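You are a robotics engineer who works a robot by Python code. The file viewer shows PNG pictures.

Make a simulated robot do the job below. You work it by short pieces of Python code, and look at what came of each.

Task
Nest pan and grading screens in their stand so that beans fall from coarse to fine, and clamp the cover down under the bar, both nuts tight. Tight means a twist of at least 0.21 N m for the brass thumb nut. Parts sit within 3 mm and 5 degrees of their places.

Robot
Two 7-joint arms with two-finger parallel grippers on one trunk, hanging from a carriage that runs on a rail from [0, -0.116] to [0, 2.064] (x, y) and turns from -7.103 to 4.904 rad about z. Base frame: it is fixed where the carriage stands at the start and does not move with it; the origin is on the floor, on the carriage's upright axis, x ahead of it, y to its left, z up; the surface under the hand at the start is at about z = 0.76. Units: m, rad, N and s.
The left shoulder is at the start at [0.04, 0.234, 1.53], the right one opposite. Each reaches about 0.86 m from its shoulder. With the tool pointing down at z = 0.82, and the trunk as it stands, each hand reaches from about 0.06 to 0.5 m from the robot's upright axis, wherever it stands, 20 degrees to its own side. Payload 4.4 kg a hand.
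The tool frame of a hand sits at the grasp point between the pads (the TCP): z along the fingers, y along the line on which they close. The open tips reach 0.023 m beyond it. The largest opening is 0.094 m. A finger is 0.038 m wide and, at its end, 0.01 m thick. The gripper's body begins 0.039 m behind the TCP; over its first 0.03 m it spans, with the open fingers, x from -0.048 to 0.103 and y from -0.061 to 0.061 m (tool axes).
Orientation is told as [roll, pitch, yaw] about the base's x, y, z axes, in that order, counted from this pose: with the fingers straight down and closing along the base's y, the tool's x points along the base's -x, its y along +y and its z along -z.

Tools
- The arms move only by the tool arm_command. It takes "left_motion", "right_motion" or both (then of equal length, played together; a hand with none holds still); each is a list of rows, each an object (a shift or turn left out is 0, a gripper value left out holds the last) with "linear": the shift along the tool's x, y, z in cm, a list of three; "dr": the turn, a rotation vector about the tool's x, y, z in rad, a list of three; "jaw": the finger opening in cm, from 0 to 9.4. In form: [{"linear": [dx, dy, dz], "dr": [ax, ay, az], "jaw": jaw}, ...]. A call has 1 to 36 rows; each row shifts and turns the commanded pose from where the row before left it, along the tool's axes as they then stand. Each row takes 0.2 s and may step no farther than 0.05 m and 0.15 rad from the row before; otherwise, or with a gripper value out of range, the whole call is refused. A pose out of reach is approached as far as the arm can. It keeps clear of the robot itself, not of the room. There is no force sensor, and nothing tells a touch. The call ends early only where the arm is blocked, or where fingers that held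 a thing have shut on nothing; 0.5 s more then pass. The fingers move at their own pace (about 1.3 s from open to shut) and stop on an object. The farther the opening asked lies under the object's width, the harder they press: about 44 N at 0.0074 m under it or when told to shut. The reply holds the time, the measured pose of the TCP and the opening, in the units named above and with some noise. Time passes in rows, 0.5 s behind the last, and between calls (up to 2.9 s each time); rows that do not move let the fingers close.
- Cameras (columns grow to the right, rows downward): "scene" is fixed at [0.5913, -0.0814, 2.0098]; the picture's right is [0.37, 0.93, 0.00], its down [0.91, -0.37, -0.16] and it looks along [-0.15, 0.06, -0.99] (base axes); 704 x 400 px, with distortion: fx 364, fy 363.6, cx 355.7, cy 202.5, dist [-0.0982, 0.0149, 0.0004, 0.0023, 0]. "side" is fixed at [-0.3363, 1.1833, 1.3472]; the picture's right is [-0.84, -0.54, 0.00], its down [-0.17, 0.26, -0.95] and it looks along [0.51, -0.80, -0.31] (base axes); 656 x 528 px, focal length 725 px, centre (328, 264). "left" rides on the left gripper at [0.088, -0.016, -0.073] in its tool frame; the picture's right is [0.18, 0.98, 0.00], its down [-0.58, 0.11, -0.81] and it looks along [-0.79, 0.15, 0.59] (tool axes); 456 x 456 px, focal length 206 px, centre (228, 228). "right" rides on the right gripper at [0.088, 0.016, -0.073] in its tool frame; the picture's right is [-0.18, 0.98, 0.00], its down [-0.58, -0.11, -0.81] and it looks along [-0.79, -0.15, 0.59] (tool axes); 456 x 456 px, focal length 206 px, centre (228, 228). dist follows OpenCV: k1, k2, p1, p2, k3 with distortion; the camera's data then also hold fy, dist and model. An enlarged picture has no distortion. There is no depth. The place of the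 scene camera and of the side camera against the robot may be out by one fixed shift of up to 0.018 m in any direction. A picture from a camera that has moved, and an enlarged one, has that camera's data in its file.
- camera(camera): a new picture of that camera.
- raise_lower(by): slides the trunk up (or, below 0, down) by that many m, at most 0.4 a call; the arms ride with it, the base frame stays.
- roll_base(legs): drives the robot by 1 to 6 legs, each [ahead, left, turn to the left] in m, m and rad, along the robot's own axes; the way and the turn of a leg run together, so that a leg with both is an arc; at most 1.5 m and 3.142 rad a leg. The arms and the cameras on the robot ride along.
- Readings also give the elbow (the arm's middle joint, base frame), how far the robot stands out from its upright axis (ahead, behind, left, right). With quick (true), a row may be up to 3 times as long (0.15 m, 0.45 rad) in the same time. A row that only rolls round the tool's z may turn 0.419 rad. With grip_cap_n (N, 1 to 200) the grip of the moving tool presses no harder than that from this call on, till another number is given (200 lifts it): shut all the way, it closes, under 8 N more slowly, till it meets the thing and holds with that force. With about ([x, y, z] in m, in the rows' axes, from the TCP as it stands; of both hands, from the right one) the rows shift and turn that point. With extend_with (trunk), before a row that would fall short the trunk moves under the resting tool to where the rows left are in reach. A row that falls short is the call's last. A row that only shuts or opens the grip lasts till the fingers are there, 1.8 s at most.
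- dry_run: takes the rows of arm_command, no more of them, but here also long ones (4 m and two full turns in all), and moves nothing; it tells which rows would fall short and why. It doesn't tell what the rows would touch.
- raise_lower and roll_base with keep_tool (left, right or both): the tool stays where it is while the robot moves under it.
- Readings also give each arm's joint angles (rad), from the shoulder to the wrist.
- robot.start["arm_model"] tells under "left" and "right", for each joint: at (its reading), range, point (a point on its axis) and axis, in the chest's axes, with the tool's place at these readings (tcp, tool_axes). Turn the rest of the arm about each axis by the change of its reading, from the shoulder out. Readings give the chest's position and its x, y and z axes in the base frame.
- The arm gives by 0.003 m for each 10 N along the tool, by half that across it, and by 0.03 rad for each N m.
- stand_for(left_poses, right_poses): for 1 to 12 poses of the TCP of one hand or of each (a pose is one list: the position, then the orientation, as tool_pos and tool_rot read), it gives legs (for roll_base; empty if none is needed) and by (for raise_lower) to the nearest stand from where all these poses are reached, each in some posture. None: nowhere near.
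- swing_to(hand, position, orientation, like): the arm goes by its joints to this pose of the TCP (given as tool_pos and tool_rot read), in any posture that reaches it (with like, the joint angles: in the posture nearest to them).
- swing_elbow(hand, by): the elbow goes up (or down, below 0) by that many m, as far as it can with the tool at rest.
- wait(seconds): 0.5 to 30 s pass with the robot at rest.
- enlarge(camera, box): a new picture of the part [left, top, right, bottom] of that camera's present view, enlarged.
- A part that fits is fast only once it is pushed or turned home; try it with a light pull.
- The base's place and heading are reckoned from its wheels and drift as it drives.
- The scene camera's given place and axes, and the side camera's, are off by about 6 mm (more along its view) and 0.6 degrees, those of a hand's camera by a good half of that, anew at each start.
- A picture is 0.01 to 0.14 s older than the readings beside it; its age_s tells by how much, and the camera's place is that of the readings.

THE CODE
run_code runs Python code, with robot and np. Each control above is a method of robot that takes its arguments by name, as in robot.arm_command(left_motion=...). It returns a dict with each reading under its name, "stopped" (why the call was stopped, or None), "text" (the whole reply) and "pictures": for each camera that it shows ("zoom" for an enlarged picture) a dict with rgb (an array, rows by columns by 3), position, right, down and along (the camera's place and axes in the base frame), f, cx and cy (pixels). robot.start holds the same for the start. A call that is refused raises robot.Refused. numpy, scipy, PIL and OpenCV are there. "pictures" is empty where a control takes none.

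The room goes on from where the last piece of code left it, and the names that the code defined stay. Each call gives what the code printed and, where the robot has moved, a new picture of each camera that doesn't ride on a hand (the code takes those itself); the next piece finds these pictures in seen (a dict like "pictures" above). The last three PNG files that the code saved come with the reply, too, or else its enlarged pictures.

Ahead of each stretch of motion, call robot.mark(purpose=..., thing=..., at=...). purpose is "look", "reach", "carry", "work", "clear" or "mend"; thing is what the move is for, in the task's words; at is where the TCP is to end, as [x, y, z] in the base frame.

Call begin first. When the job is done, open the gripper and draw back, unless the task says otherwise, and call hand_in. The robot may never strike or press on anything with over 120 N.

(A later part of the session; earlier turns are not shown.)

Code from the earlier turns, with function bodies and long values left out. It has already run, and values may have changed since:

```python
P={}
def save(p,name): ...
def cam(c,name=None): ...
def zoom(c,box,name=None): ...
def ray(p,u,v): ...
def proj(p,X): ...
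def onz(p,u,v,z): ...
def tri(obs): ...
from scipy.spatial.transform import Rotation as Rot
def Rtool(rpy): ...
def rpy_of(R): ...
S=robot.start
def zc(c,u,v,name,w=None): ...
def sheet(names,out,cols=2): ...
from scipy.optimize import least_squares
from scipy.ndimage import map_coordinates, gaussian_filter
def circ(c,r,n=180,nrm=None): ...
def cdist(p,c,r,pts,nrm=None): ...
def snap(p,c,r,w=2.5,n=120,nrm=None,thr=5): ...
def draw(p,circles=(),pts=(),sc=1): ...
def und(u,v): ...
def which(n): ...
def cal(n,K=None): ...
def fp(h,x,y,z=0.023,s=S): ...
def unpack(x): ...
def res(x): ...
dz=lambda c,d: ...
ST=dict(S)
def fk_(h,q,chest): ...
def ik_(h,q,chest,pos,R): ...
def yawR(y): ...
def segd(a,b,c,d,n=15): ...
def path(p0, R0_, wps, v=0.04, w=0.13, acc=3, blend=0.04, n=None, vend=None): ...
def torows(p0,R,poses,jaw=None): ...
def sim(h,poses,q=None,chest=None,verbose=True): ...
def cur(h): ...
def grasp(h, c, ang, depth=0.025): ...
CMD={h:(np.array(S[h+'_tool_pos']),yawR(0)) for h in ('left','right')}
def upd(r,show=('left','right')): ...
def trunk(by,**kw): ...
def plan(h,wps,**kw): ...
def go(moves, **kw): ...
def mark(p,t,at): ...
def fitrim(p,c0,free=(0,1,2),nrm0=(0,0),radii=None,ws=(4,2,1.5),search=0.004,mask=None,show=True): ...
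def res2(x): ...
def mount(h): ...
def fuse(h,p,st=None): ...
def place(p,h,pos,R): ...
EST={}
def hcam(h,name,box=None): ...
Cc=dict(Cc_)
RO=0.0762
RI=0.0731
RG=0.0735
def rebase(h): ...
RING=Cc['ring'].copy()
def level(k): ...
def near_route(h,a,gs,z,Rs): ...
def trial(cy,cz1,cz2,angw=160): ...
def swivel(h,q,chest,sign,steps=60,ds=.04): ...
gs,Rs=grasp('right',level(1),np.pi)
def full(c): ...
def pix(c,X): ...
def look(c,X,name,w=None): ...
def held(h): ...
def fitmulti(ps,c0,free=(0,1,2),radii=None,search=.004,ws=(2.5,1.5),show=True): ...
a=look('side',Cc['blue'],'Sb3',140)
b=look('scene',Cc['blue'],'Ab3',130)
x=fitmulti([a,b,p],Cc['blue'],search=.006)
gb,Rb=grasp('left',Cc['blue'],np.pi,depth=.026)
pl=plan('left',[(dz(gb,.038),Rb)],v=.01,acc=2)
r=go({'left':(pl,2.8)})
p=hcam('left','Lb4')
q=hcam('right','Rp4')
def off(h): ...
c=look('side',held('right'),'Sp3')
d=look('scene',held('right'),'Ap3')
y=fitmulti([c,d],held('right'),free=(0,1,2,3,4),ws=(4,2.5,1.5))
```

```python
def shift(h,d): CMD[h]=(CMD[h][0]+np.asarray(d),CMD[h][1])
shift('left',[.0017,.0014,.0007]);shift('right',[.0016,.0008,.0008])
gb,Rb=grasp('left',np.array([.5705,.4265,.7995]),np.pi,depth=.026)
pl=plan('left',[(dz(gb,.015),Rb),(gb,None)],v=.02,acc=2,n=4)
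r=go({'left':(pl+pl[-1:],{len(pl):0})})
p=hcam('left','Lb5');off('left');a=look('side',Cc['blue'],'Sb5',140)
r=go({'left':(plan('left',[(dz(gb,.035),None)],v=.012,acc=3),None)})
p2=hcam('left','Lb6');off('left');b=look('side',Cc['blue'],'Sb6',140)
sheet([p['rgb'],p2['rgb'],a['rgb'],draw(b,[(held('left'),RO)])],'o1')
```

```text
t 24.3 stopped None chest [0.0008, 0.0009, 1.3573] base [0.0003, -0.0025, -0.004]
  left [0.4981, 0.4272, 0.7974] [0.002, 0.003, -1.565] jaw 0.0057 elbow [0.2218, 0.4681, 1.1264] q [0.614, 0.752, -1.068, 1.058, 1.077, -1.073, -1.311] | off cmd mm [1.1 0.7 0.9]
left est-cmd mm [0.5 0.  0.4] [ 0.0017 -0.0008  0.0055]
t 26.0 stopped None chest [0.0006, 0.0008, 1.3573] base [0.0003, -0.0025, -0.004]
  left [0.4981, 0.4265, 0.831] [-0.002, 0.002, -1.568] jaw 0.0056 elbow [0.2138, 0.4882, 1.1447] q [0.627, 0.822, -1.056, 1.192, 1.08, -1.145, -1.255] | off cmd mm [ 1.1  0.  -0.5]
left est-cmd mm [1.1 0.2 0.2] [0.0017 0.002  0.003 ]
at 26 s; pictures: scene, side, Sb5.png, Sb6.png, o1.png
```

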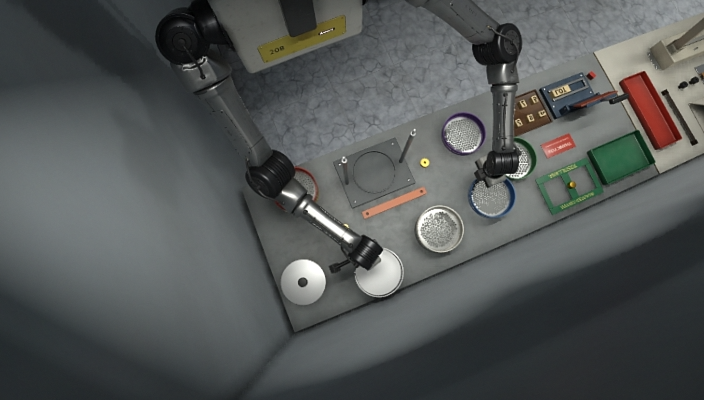

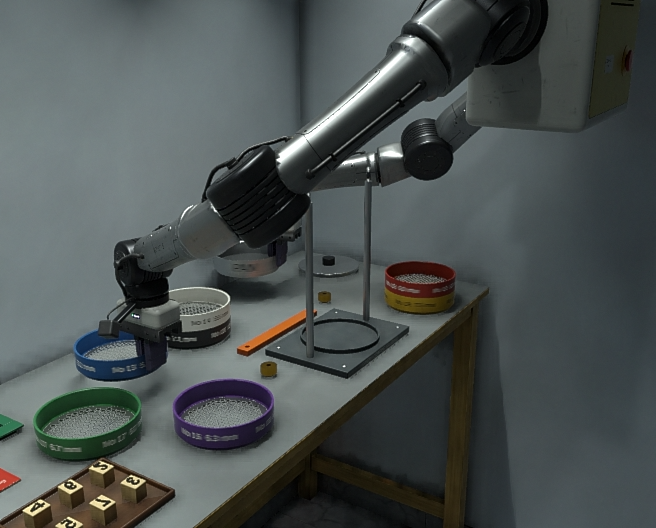

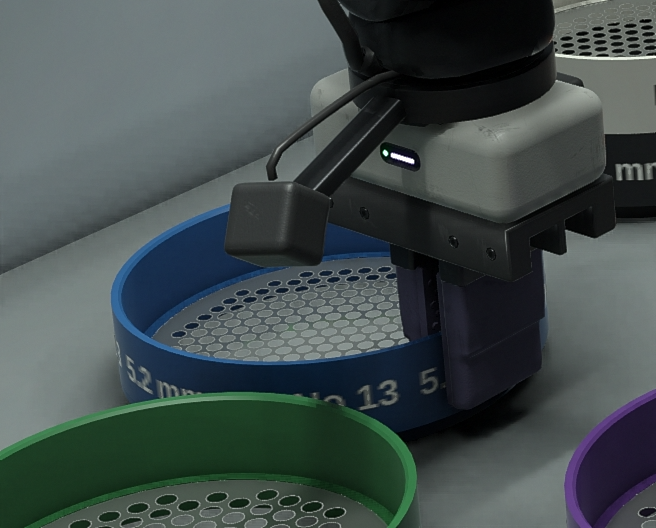

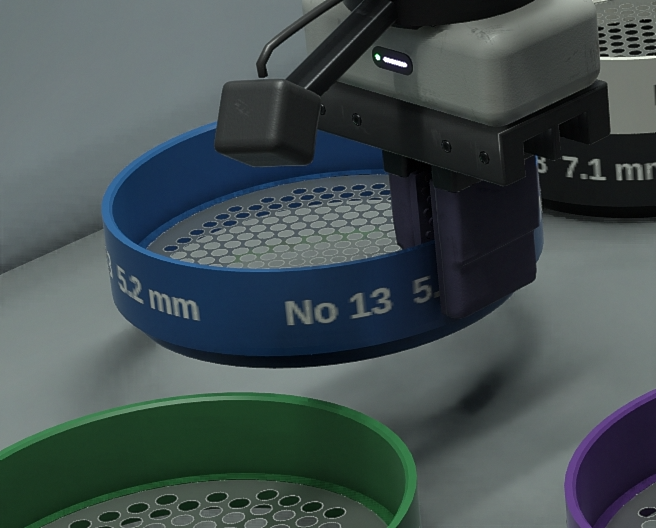

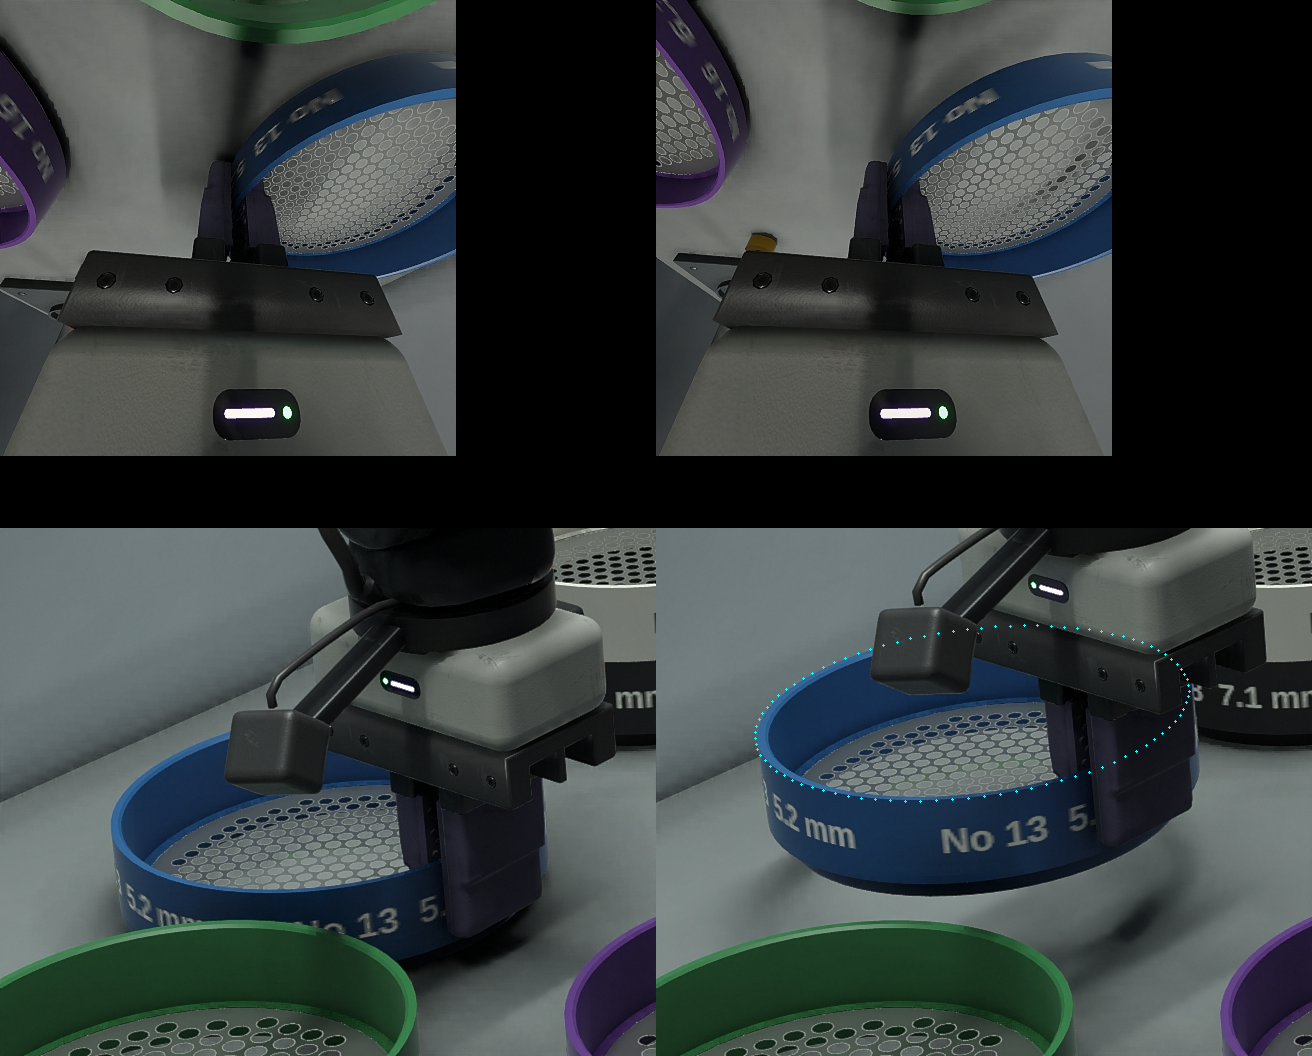

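```python
shift('left',[.0006,.0001,.0002])
gs,Rs=grasp('right',level(1),np.pi)
mark('carry','pan',gs)
r=trunk(0.20)
assert not r['stopped']
def measure_held(h,tag):
    hcam(h,h[0].upper()+tag);c=held(h);ps=[look('scene',c,'A'+tag+h,140),look('side',c,'S'+tag+h,130)]
    x=fitmulti(ps,c,free=(0,1,2,3,4),search=.005);print(h,'seen - expected mm',((x[:3]-c)*1000).round(1));off(h)
    return x,[draw(p,[(x[:3],RO,x[3:])]) for p in ps]
m0={h:measure_held(h,'h0') for h in CMD};e0={h:held(h) for h in CMD}
c0=np.array(ST['chest position'])
r=robot.roll_base(legs=[[0,0.14,0]]);dc=np.array(r['chest position'])-c0
for h in CMD: CMD[h]=(CMD[h][0]+dc,CMD[h][1])
upd(r);print(r['chest axes'])
m1={h:measure_held(h,'h1') for h in CMD};e1={h:held(h) for h in CMD}
print(P['Ah1left']['position'],P['Sh1left']['position'])
sheet(m1['left'][1]+m1['right'][1],'o1');sheet(m0['left'][1]+m0['right'][1],'o2');sheet(['Lb6','Lh1','Rp4','Rh1'],'o3')
```

```text
t 28.9 stopped None chest [-0.0007, 0.0007, 1.5567] base [0.0003, -0.0025, -0.004]
  left [0.4982, 0.4271, 1.0324] [-0.002, 0.002, -1.568] jaw 0.0056 elbow [0.2146, 0.4879, 1.346] q [0.635, 0.824, -1.072, 1.19, 1.087, -1.138, -1.25] | off cmd mm [0.6 0.5 0.7]
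  right [0.5857, -0.045, 1.061] [0.003, -0.003, 1.832] jaw 0.0053 elbow [0.3094, -0.2003, 1.2934] q [0.737, -0.035, -0.749, 0.815, 0.461, -1.433, -1.281] | off cmd mm [-0.7 -0.4 -0.1]
multi [ 0.5689  0.4275  1.0338  0.008  -0.0014] n [120, 95, 77, 54] med 0.27
left seen - expected mm [-2.4  0.7 -0.3]
left est-cmd mm [ 0.1 -0.1  0.6] [0.0012 0.0017 0.0033]
multi [ 0.6565 -0.0253  1.0609  0.0089  0.0033] n [122, 81, 84, 87] med 0.35
right seen - expected mm [ 0.  -0.2 -2. ]
right est-cmd mm [-0.9  0.5 -0.1] [ 0.0014 -0.0002  0.0005]
t 30.5 stopped None chest [0.0005, 0.1422, 1.5577] base [-0.0037, 0.1403, 0.006]
  left [0.4977, 0.5688, 1.0323] [-0.002, 0.002, -1.568] jaw 0.0056 elbow [0.2148, 0.6327, 1.3451] q [0.635, 0.824, -1.072, 1.194, 1.087, -1.14, -1.248] | off cmd mm [-1.1  0.7 -0.4]
  right [0.5855, 0.0984, 1.0613] [0.003, -0.003, 1.832] jaw 0.0053 elbow [0.3085, -0.0575, 1.2983] q [0.737, -0.035, -0.747, 0.815, 0.461, -1.435, -1.281] | off cmd mm [-2.1  1.5 -0.8]
[[1.0, 0.0002, -0.0003], [-0.0002, 1.0, 0.0001], [0.0003, -0.0001, 1.0]]
multi [ 0.5689  0.5692  1.0351  0.0048 -0.0002] n [124, 99, 41, 52] med 0.29
left seen - expected mm [-2.6  0.3  0.9]
left est-cmd mm [-0.9  0.6 -0.3] [0.0018 0.0023 0.0032]
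multi [0.6568 0.1165 1.062  0.0028 0.004 ] n [127, 89, 93, 80] med 0.29
right seen - expected mm [-0.3 -0.3 -0.8]
right est-cmd mm [-1.6  1.  -1.1] [ 0.0018  0.0006 -0.0005]
[ 0.5913 -0.0814  2.0098] [-0.3363  1.1833  1.3472]
at 31 s; pictures: scene, side, o1.png, o2.png, o3.png
```

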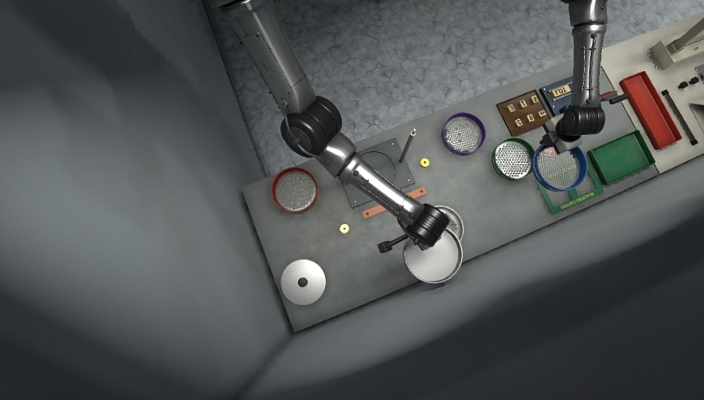

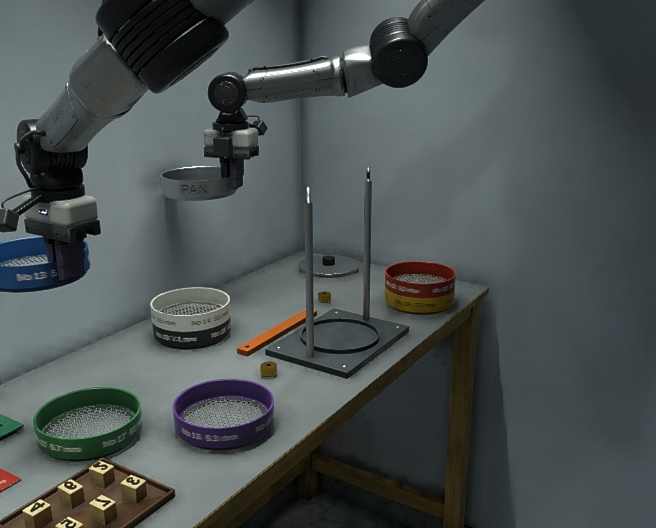

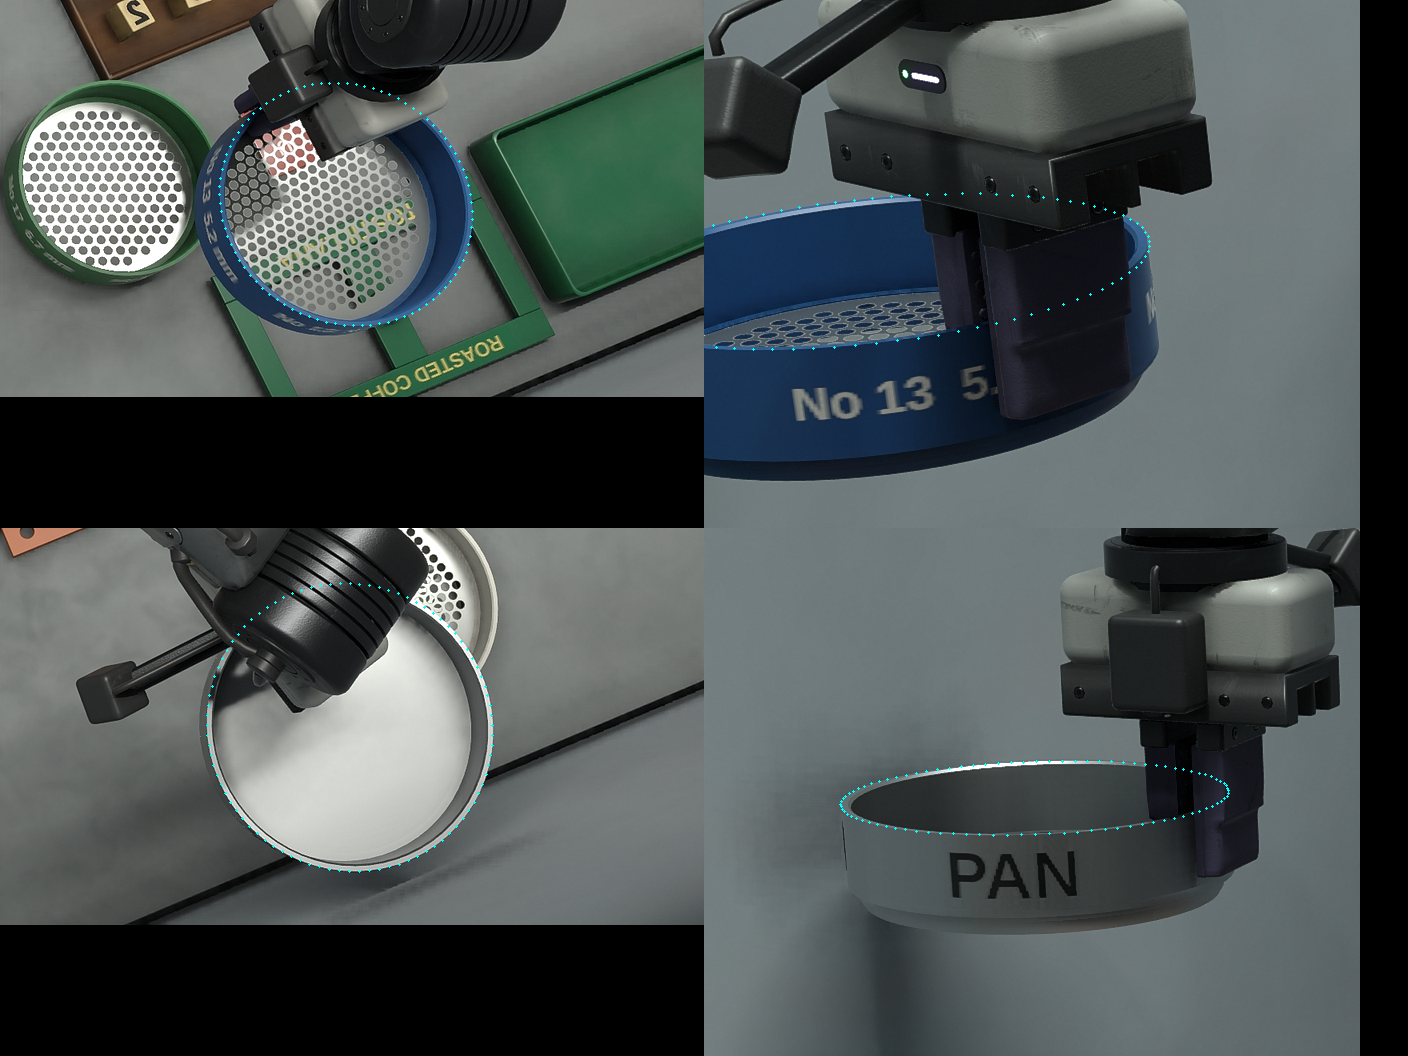

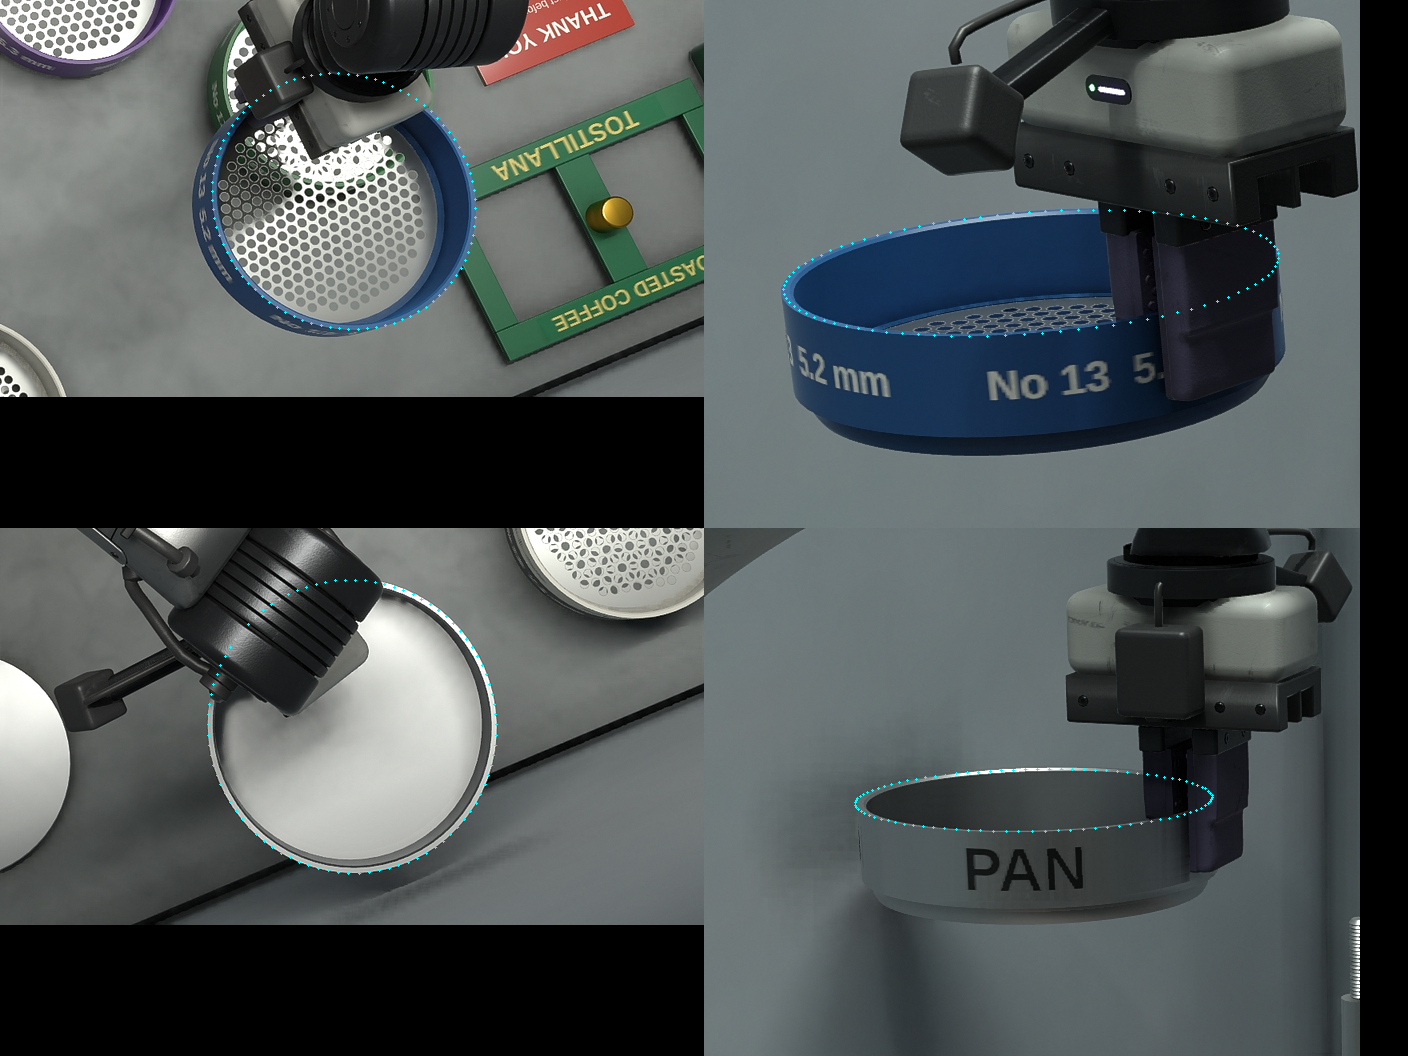

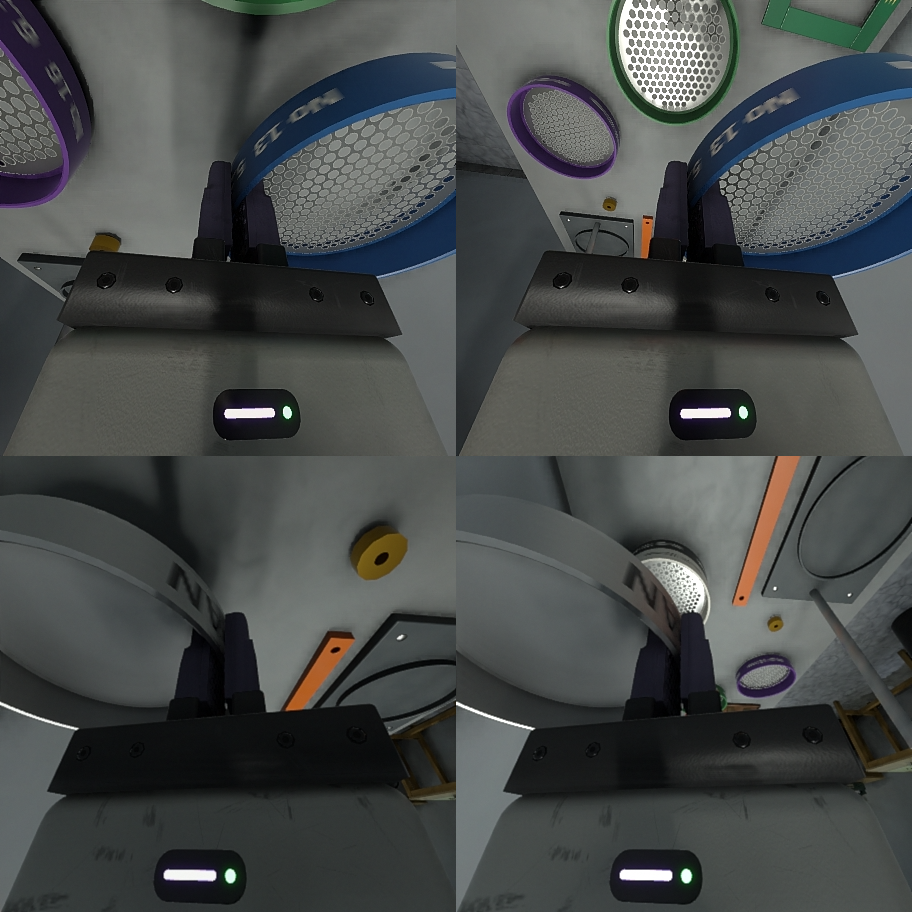

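```python
shift('left',[-.0007,.0004,0]);shift('right',[-.0013,.0008,-.0007])
a=CMD['right'][0]
ps=plan('right',[([.50,gs[1],1.085],Rs),([gs[0],gs[1],1.085],None),(dz(gs,.022),None)],blend=.05,vend=4);sim('right',ps)
print(robot.dry_run(right_motion=torows(*CMD['right'],ps))['text'])
r=go({'right':(ps,None)})
def align(h,k,tag,tgt):
    p=hcam(h,h[0].upper()+tag);c=held(h);off(h);ps=[look('scene',c,'A'+tag,120),look('side',dz(c,-.03),'S'+tag,110)]
    x=fitmulti(ps,c,free=(0,1,2,3,4),search=.004);print('seen - expected mm',((x[:3]-c)*1000).round(1),'held - target mm',((x[:3]-tgt)*1000).round(1))
    cs=[(x[:3],RO,x[3:]),(dz(x[:3],-.032),RO,x[3:]),(tgt,RO)]
    sheet([draw(i,cs) for i in ps],'o1');sheet([draw(p,cs,sc=2)],'o2',1)
    return x,p
x,p=align('right',1,'p5',RING);xr=fitrim(p,RING,free=(0,1))
```

```text
right 18 rows err 0.0000 post dist up/fore/hand/cam [0.202 0.122 0.102 0.072] elbow min [ 0.061 -0.163  1.185] end [ 0.085 -0.104  1.185] q [ 0.07  0.1  -0.93  1.08  0.13 -1.05 -0.71]
every row is in reach
t 34.6 stopped None chest [0.0006, 0.1427, 1.5574] base [-0.0037, 0.1408, 0.006]
  right [0.2614, 0.0967, 0.834] [-0.003, -0.003, 1.572] jaw 0.0053 elbow [0.0864, -0.1058, 1.1818] q [0.072, 0.105, -0.937, 1.091, 0.138, -1.049, -0.705] | off cmd mm [-1.1  1.   0.1]
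right est-cmd mm [-0.9  0.6 -0.3] [ 0.003  -0.0023  0.0023]
multi [ 0.3344  0.0963  0.8346 -0.0018 -0.    ] n [124, 81, 70, 70] med 0.31
seen - expected mm [-0.6 -0.2 -1.2] held - target mm [-1.5  0.6 52.7]
fit [0.3319 0.0916 0.7819 0.     0.    ] n [12, 51] med 0.24
at 35 s; pictures: scene, side, Sp5.png, o1.png, o2.png
```

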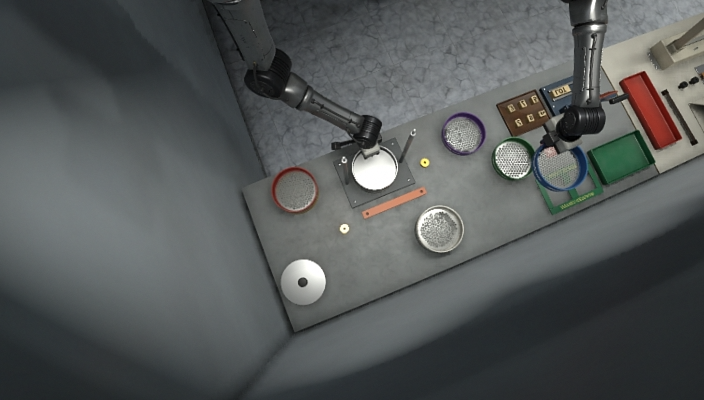

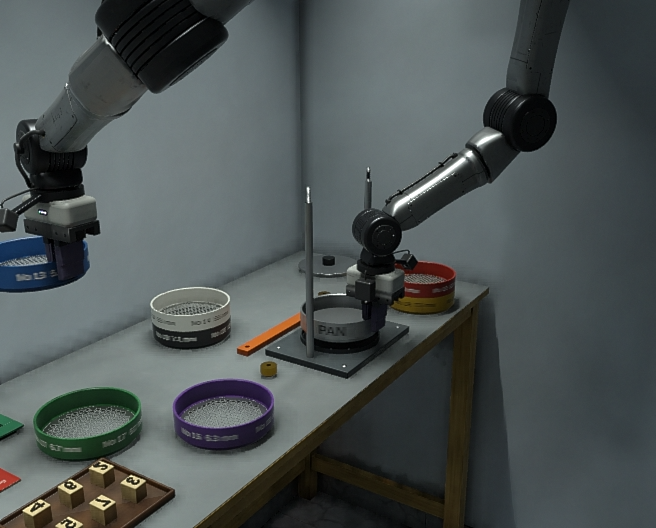

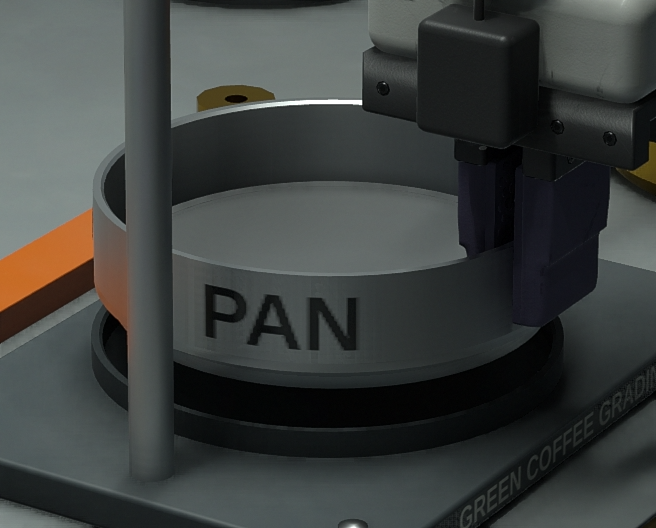

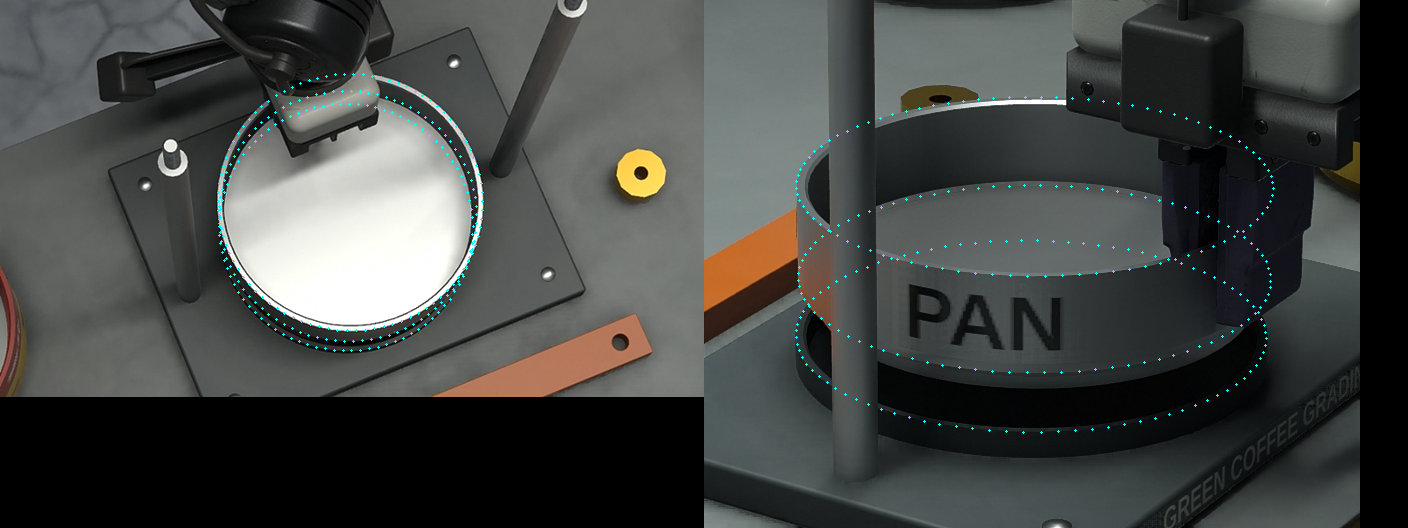

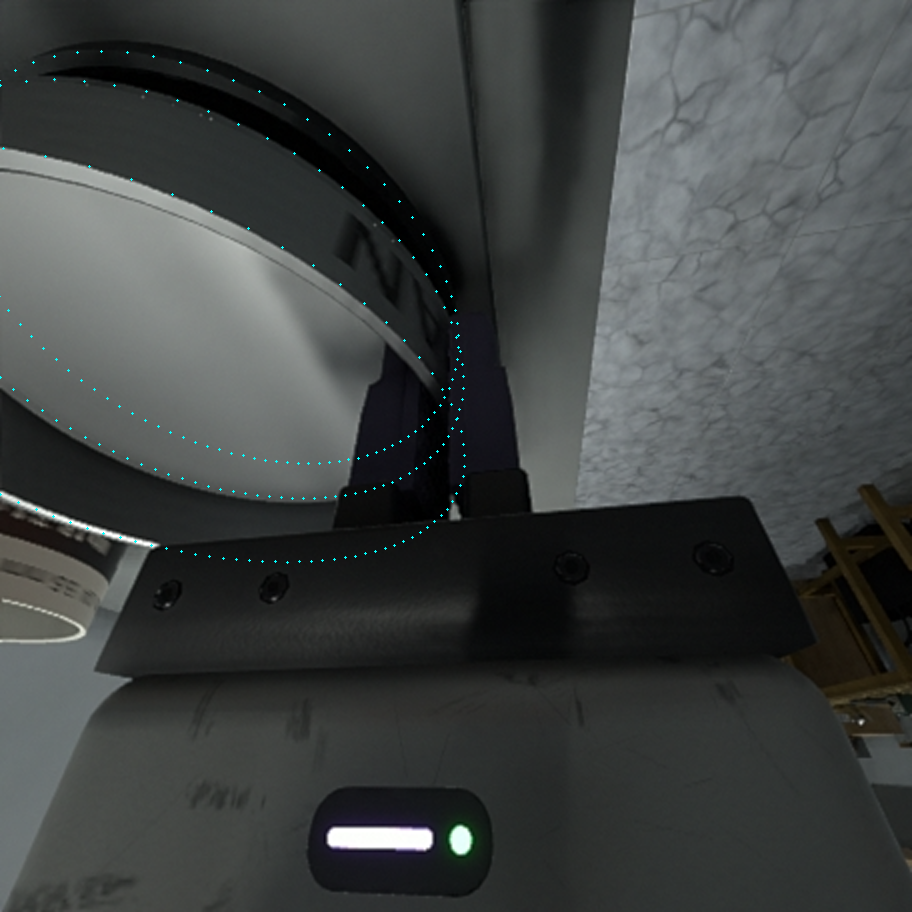

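```python
def seat(h,x,tgt,tag,press=.001):
    a,R=CMD[h];d=dz(tgt,.032)-x[:3];b=a+d-[0,0,press]
    ps=plan(h,[([b[0],b[1],a[2]-.007],None),(b,None)],v=.008,acc=1,vend=2,blend=.004)
    r=go({h:(ps,None)});return align(h,0,tag,tgt)
x,p=seat('right',x,RING,'p6')
```

```text
t 36.1 stopped None chest [0.0006, 0.1427, 1.5574] base [0.001, 0.1427, -0.0]
  right [0.2638, 0.0956, 0.8131] [-0.005, -0.003, 1.572] jaw 0.0053 elbow [0.0954, -0.0881, 1.1833] q [0.098, 0.066, -0.937, 0.96, 0.143, -0.965, -0.721] | off cmd mm [-0.2  0.5  0.9]
right est-cmd mm [-0.2 -0.1  0.5] [ 0.0029 -0.005   0.0019]
multi [ 0.3371  0.0954  0.8139  0.0053 -0.0002] n [120, 87, 78, 52] med 0.35
seen - expected mm [-0.1  0.3 -1.2] held - target mm [ 1.1 -0.3 31.9]
at 36 s; pictures: scene, side, Sp6.png, o1.png, o2.png
```

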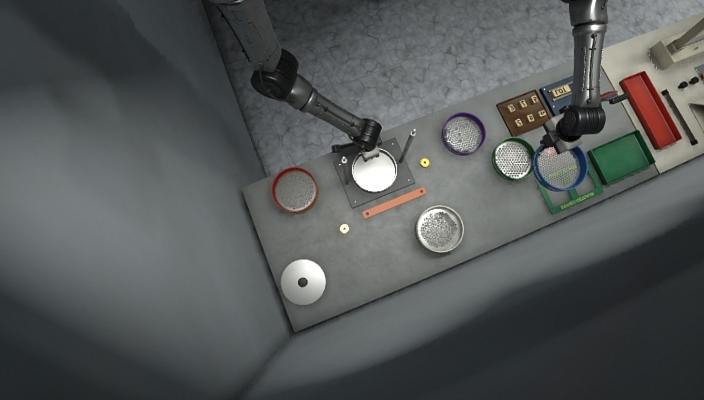

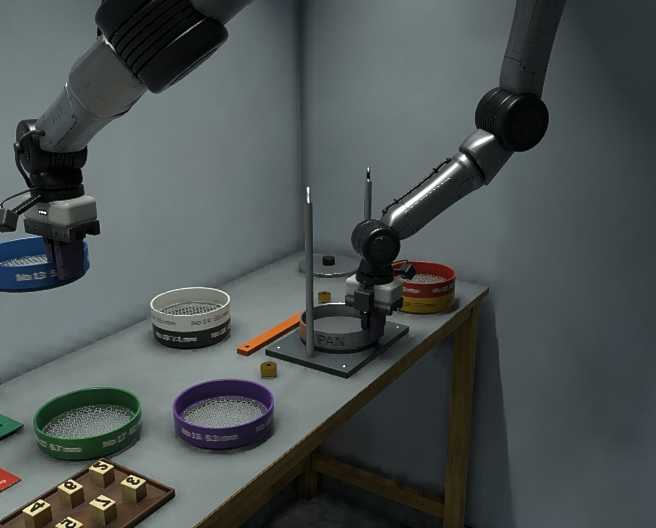

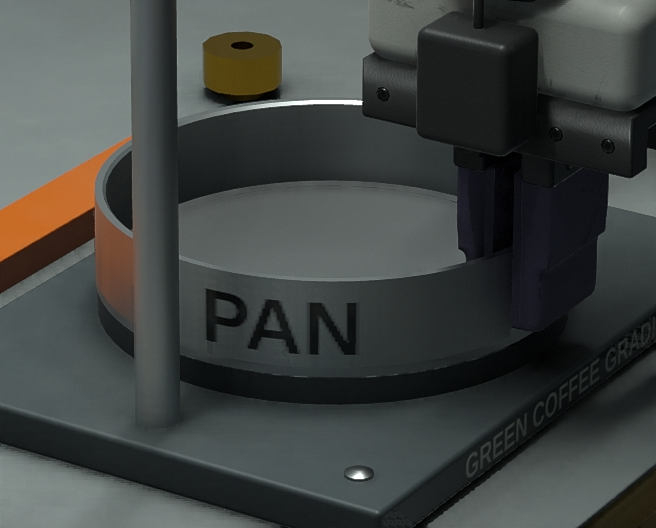

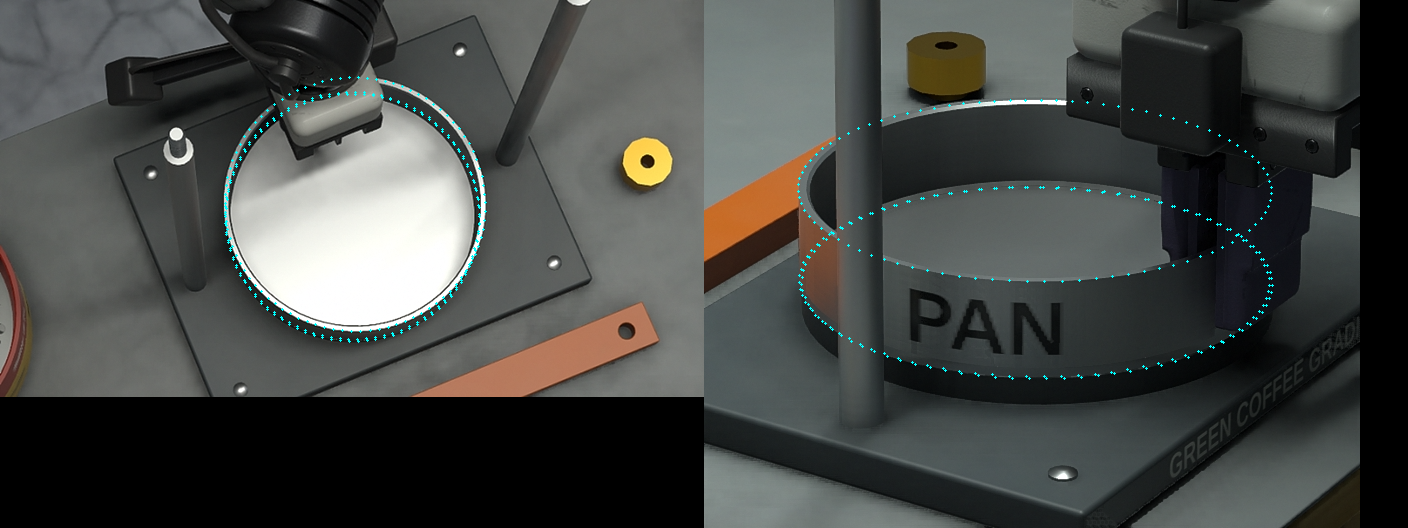

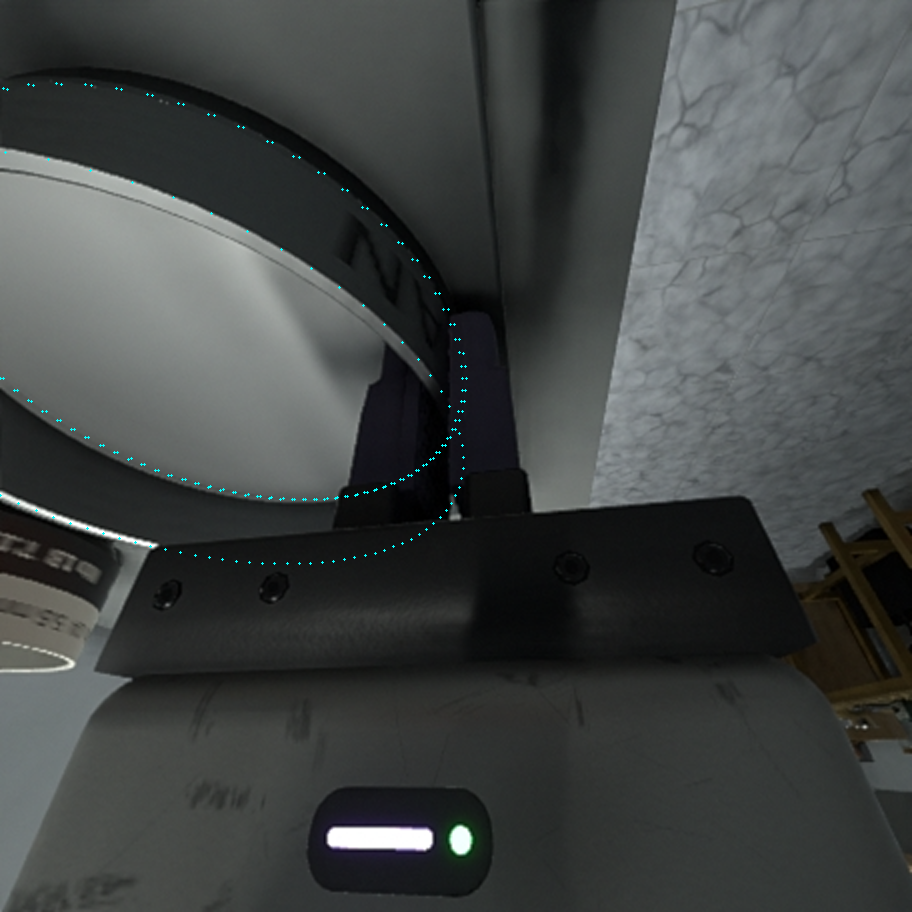

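```python
a,R=CMD['right'];ANGR=np.radians(115)
gr,Rr=grasp('right',Cc['red'],ANGR,.026)
ps=[(a,R)]+plan('right',[(dz(a,.07),None),([.212,0.02,.93],yawR(np.radians(75))),([.225,-.07,.99],yawR(np.radians(45))),(dz(gr,.045+.145),Rr)],blend=.03)
q=sim('right',ps)
assert fk_('right',q,np.array(ST['chest position']))[2][3][1]>-.285
mark('clear','pan',ps[-1][0])
r=go({'right':(ps,2.8)})
ps_=[look('scene',level(1),'Ap7',120),look('side',dz(level(1),-.02),'Sp7',110)]
TOP=fitmulti(ps_,level(1),free=(0,1,2,3,4))[:3]
```

```text
right 15 rows err 0.0000 post dist up/fore/hand/cam [0.272 0.117 0.117 0.073] elbow min [-0.037 -0.248  1.185] end [-0.028 -0.245  1.221] q [-0.29  0.45 -0.32  1.97  0.31 -1.54  0.01]
t 40.2 stopped None chest [0.0006, 0.1427, 1.5581] base [0.001, 0.1426, -0.0]
  right [0.269, -0.113, 1.0174] [0.002, -0.002, 0.437] jaw 0.0283 elbow [-0.0287, -0.2386, 1.2169] q [-0.291, 0.435, -0.305, 1.965, 0.307, -1.539, -0.01] | off cmd mm [-0.   2.3 -1.2]
multi [0.3364 0.0956 0.8139 0.0039 0.0037] n [137, 117, 107, 130] med 0.27
at 40 s; pictures: scene, side, Ap7.png, Sp7.png
```

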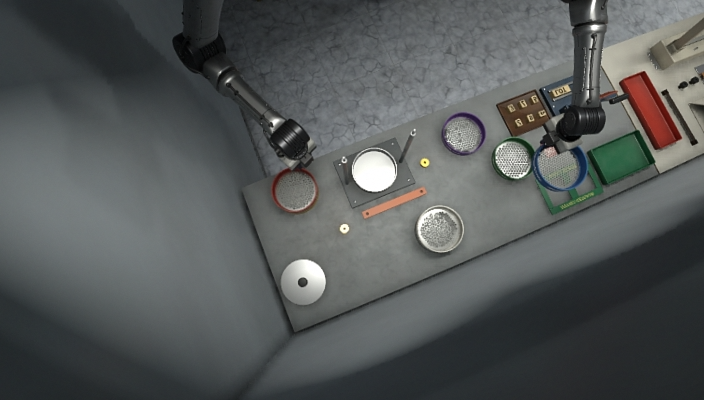

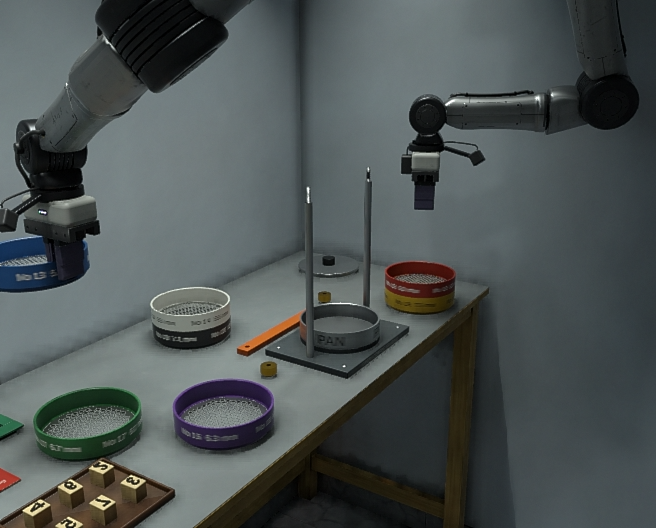

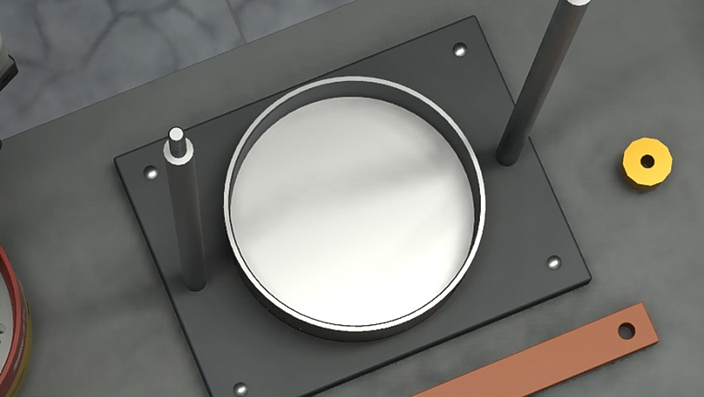

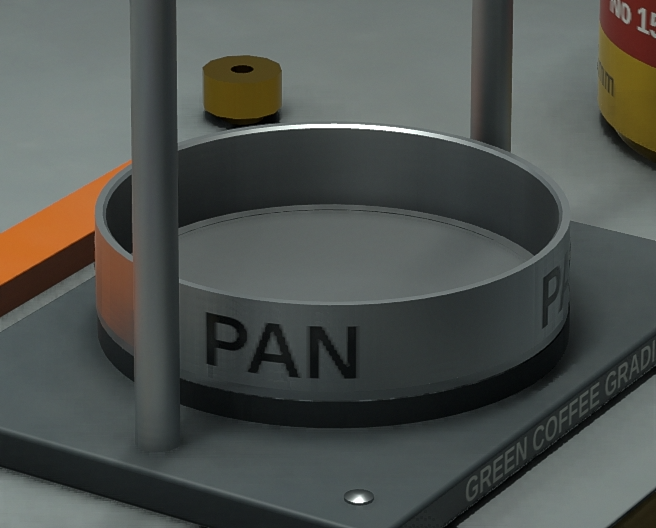

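```python
gl,Rl=grasp('left',level(2),np.pi,.026);CH=lambda z:np.array([0,.1425,z])
psb=plan('left',[([.42,.41,1.147],Rl),([gl[0],gl[1],1.147],None),(dz(gl,.022),None)],blend=.035,vend=4);q0=sim('left',psb)
print(robot.dry_run(left_motion=torows(*CMD['left'],psb))['text'])
sw=swivel('left',ST['left_joint angles'],CH(1.558),-1);print([e.round(3) for q,e in sw[::5]])
for i in (0,10,20):
  for cz2 in (1.41,):
    print('== swivel',i,cz2);q=sim('left',psb,q=sw[i][0]);d=1.558-cz2
    gw,Rw=grasp('left',Cc['white'],np.radians(160),.026)
    q=sim('left',path(gl,Rl,[([gl[0],gl[1],1.135],Rl),([.42,.19,1.135],Rw),(dz(gw,.045+d),None)],blend=.04),q=q)
    q=sim('left',path(dz(gw,.045),Rw,[(gw,None)]),q=q,chest=CH(cz2));g3=dz(gl,.032)
    sim('left',path(dz(gw,.1),Rw,[([gw[0]-.02,gw[1]-.02,1.147],Rw),([gl[0],gl[1],1.147],Rl),(g3,None)],blend=.04),q=q,chest=CH(cz2+.1))
    q=sim('left',path(gw,Rw,[([gw[0]-.02,gw[1]-.02,1.147],Rw),([gl[0],gl[1],1.147],Rl),(g3,None)],blend=.04),q=q,chest=CH(cz2))
```

```text
left 25 rows err 0.0000 post dist up/fore/hand/cam [0.253 0.1   0.063 0.074] elbow min [0.177 0.354 1.209] end [0.177 0.354 1.209] q [ 0.37  0.02 -1.51  1.03  0.42 -1.07 -0.27]
every row is in reach
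[array([0.215, 0.633, 1.346]), array([0.206, 0.626, 1.33 ]), array([0.197, 0.616, 1.315]), array([0.19 , 0.604, 1.299]), array([0.184, 0.589, 1.283]), array([0.18 , 0.572, 1.269]), array([0.177, 0.553, 1.256]), array([0.177, 0.532, 1.244]), array([0.179, 0.509, 1.235]), array([0.184, 0.487, 1.229]), array([0.19 , 0.464, 1.225]), array([0.199, 0.441, 1.223])]
== swivel 0 1.41
left 25 rows err 0.0000 post dist up/fore/hand/cam [0.253 0.1   0.063 0.074] elbow min [0.177 0.354 1.209] end [0.177 0.354 1.209] q [ 0.37  0.02 -1.51  1.03  0.42 -1.07 -0.27]
left 19 rows err 0.0000 post dist up/fore/hand/cam [0.249 0.1   0.072 0.074] elbow min [0.174 0.344 1.209] end [0.309 0.444 1.304] q [ 0.79  0.26 -1.29  1.06  0.88 -1.25 -1.11]
left 4 rows err 0.0000 post dist up/fore/hand/cam [0.224 0.154 0.205 0.205] elbow min [0.305 0.413 1.146] end [0.305 0.413 1.146] q [ 0.76  0.18 -1.3   0.85  0.88 -1.14 -1.2 ]
left 22 rows err 0.0000 post dist up/fore/hand/cam [0.248 0.092 0.085 0.074] elbow min [0.198 0.388 1.169] end [0.198 0.388 1.169] q [ 0.43  0.11 -1.56  1.31  0.46 -1.24 -0.17]
left 25 rows err 0.0000 post dist up/fore/hand/cam [0.221 0.07  0.085 0.074] elbow min [0.266 0.398 1.112] end [0.266 0.414 1.112] q [ 0.66  0.18 -1.72  1.67  0.64 -1.41  0.07]
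== swivel 10 1.41
left 25 rows err 0.0000 post dist up/fore/hand/cam [0.266 0.108 0.063 0.074] elbow min [0.146 0.349 1.198] end [0.146 0.349 1.199] q [ 0.26  0.   -1.31  1.03  0.29 -1.11 -0.4 ]
left 19 rows err 0.0000 post dist up/fore/hand/cam [0.261 0.108 0.072 0.074] elbow min [0.146 0.339 1.198] end [0.29  0.432 1.282] q [ 0.69  0.22 -1.08  1.06  0.72 -1.34 -1.2 ]
left 4 rows err 0.0000 post dist up/fore/hand/cam [0.215 0.146 0.205 0.205] elbow min [0.289 0.404 1.13 ] end [0.289 0.404 1.13 ] q [ 0.69  0.15 -1.09  0.85  0.72 -1.2  -1.27]
left 22 rows err 0.0000 post dist up/fore/hand/cam [0.253 0.096 0.085 0.074] elbow min [0.185 0.387 1.163] end [0.185 0.387 1.163] q [ 0.39  0.11 -1.49  1.31  0.42 -1.26 -0.22]
left 25 rows err 0.0000 post dist up/fore/hand/cam [0.216 0.072 0.085 0.074] elbow min [0.26  0.396 1.108] end [0.26  0.415 1.108] q [ 0.64  0.18 -1.69  1.67  0.62 -1.43  0.05]
== swivel 20 1.41
left 25 rows err 0.0000 post dist up/fore/hand/cam [0.273 0.112 0.063 0.074] elbow min [0.128 0.344 1.193] end [0.131 0.344 1.195] q [ 0.22 -0.01 -1.21  1.03  0.22 -1.12 -0.46]
left 19 rows err 0.0000 post dist up/fore/hand/cam [0.268 0.112 0.072 0.074] elbow min [0.128 0.335 1.193] end [0.28  0.424 1.273] q [ 0.65  0.2  -0.98  1.06  0.65 -1.37 -1.24]
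left 4 rows err 0.0000 post dist up/fore/hand/cam [0.209 0.141 0.205 0.205] elbow min [0.28  0.398 1.123] end [0.281 0.398 1.123] q [ 0.65  0.12 -0.99  0.85  0.64 -1.23 -1.31]
left 22 rows err 0.0000 post dist up/fore/hand/cam [0.252 0.097 0.085 0.074] elbow min [0.18  0.387 1.161] end [0.18  0.387 1.161] q [ 0.37  0.11 -1.47  1.31  0.4  -1.27 -0.23]
left 25 rows err 0.0000 post dist up/fore/hand/cam [0.216 0.07  0.085 0.074] elbow min [0.266 0.398 1.112] end [0.266 0.414 1.112] q [ 0.66  0.18 -1.72  1.67  0.63 -1.42  0.07]
at 40 s; pictures: scene, side
```

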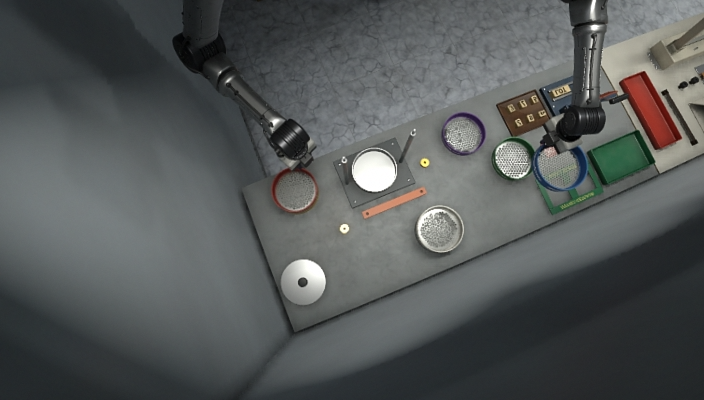

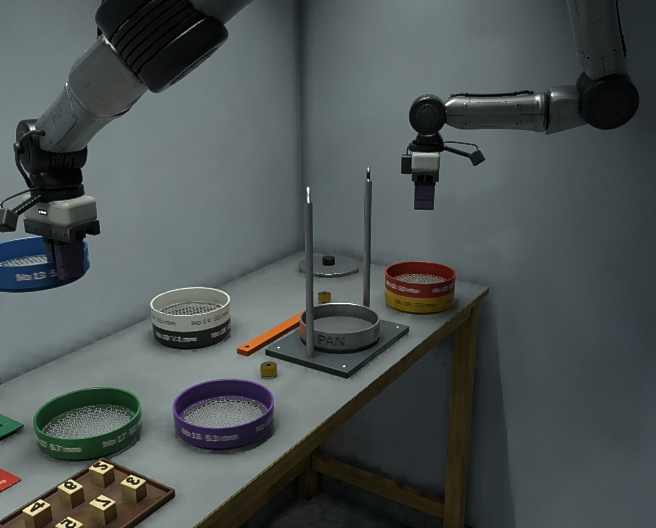

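```python
mark('carry','grading screen No 13',gl)
r=go({'left':(psb,None)})
x,p=align('left',2,'b7',TOP)
```

```text
t 45.6 stopped None chest [0.0007, 0.1427, 1.5576] base [0.001, 0.1426, -0.0]
  left [0.2615, 0.0938, 0.8641] [-0.002, 0.0, -1.568] jaw 0.0056 elbow [0.1755, 0.3548, 1.2065] q [0.361, 0.019, -1.501, 1.03, 0.417, -1.077, -0.278] | off cmd mm [-1.  -1.9 -0.8]
left est-cmd mm [-0.8 -1.6 -0.4] [0.0004 0.0025 0.0032]
multi [ 0.335   0.0948  0.8676 -0.0027  0.0046] n [121, 109, 89, 72] med 0.27
seen - expected mm [-0.2  0.5  1.2] held - target mm [-1.5 -0.8 53.7]
at 46 s; pictures: scene, side, Sb7.png, o1.png, o2.png
```

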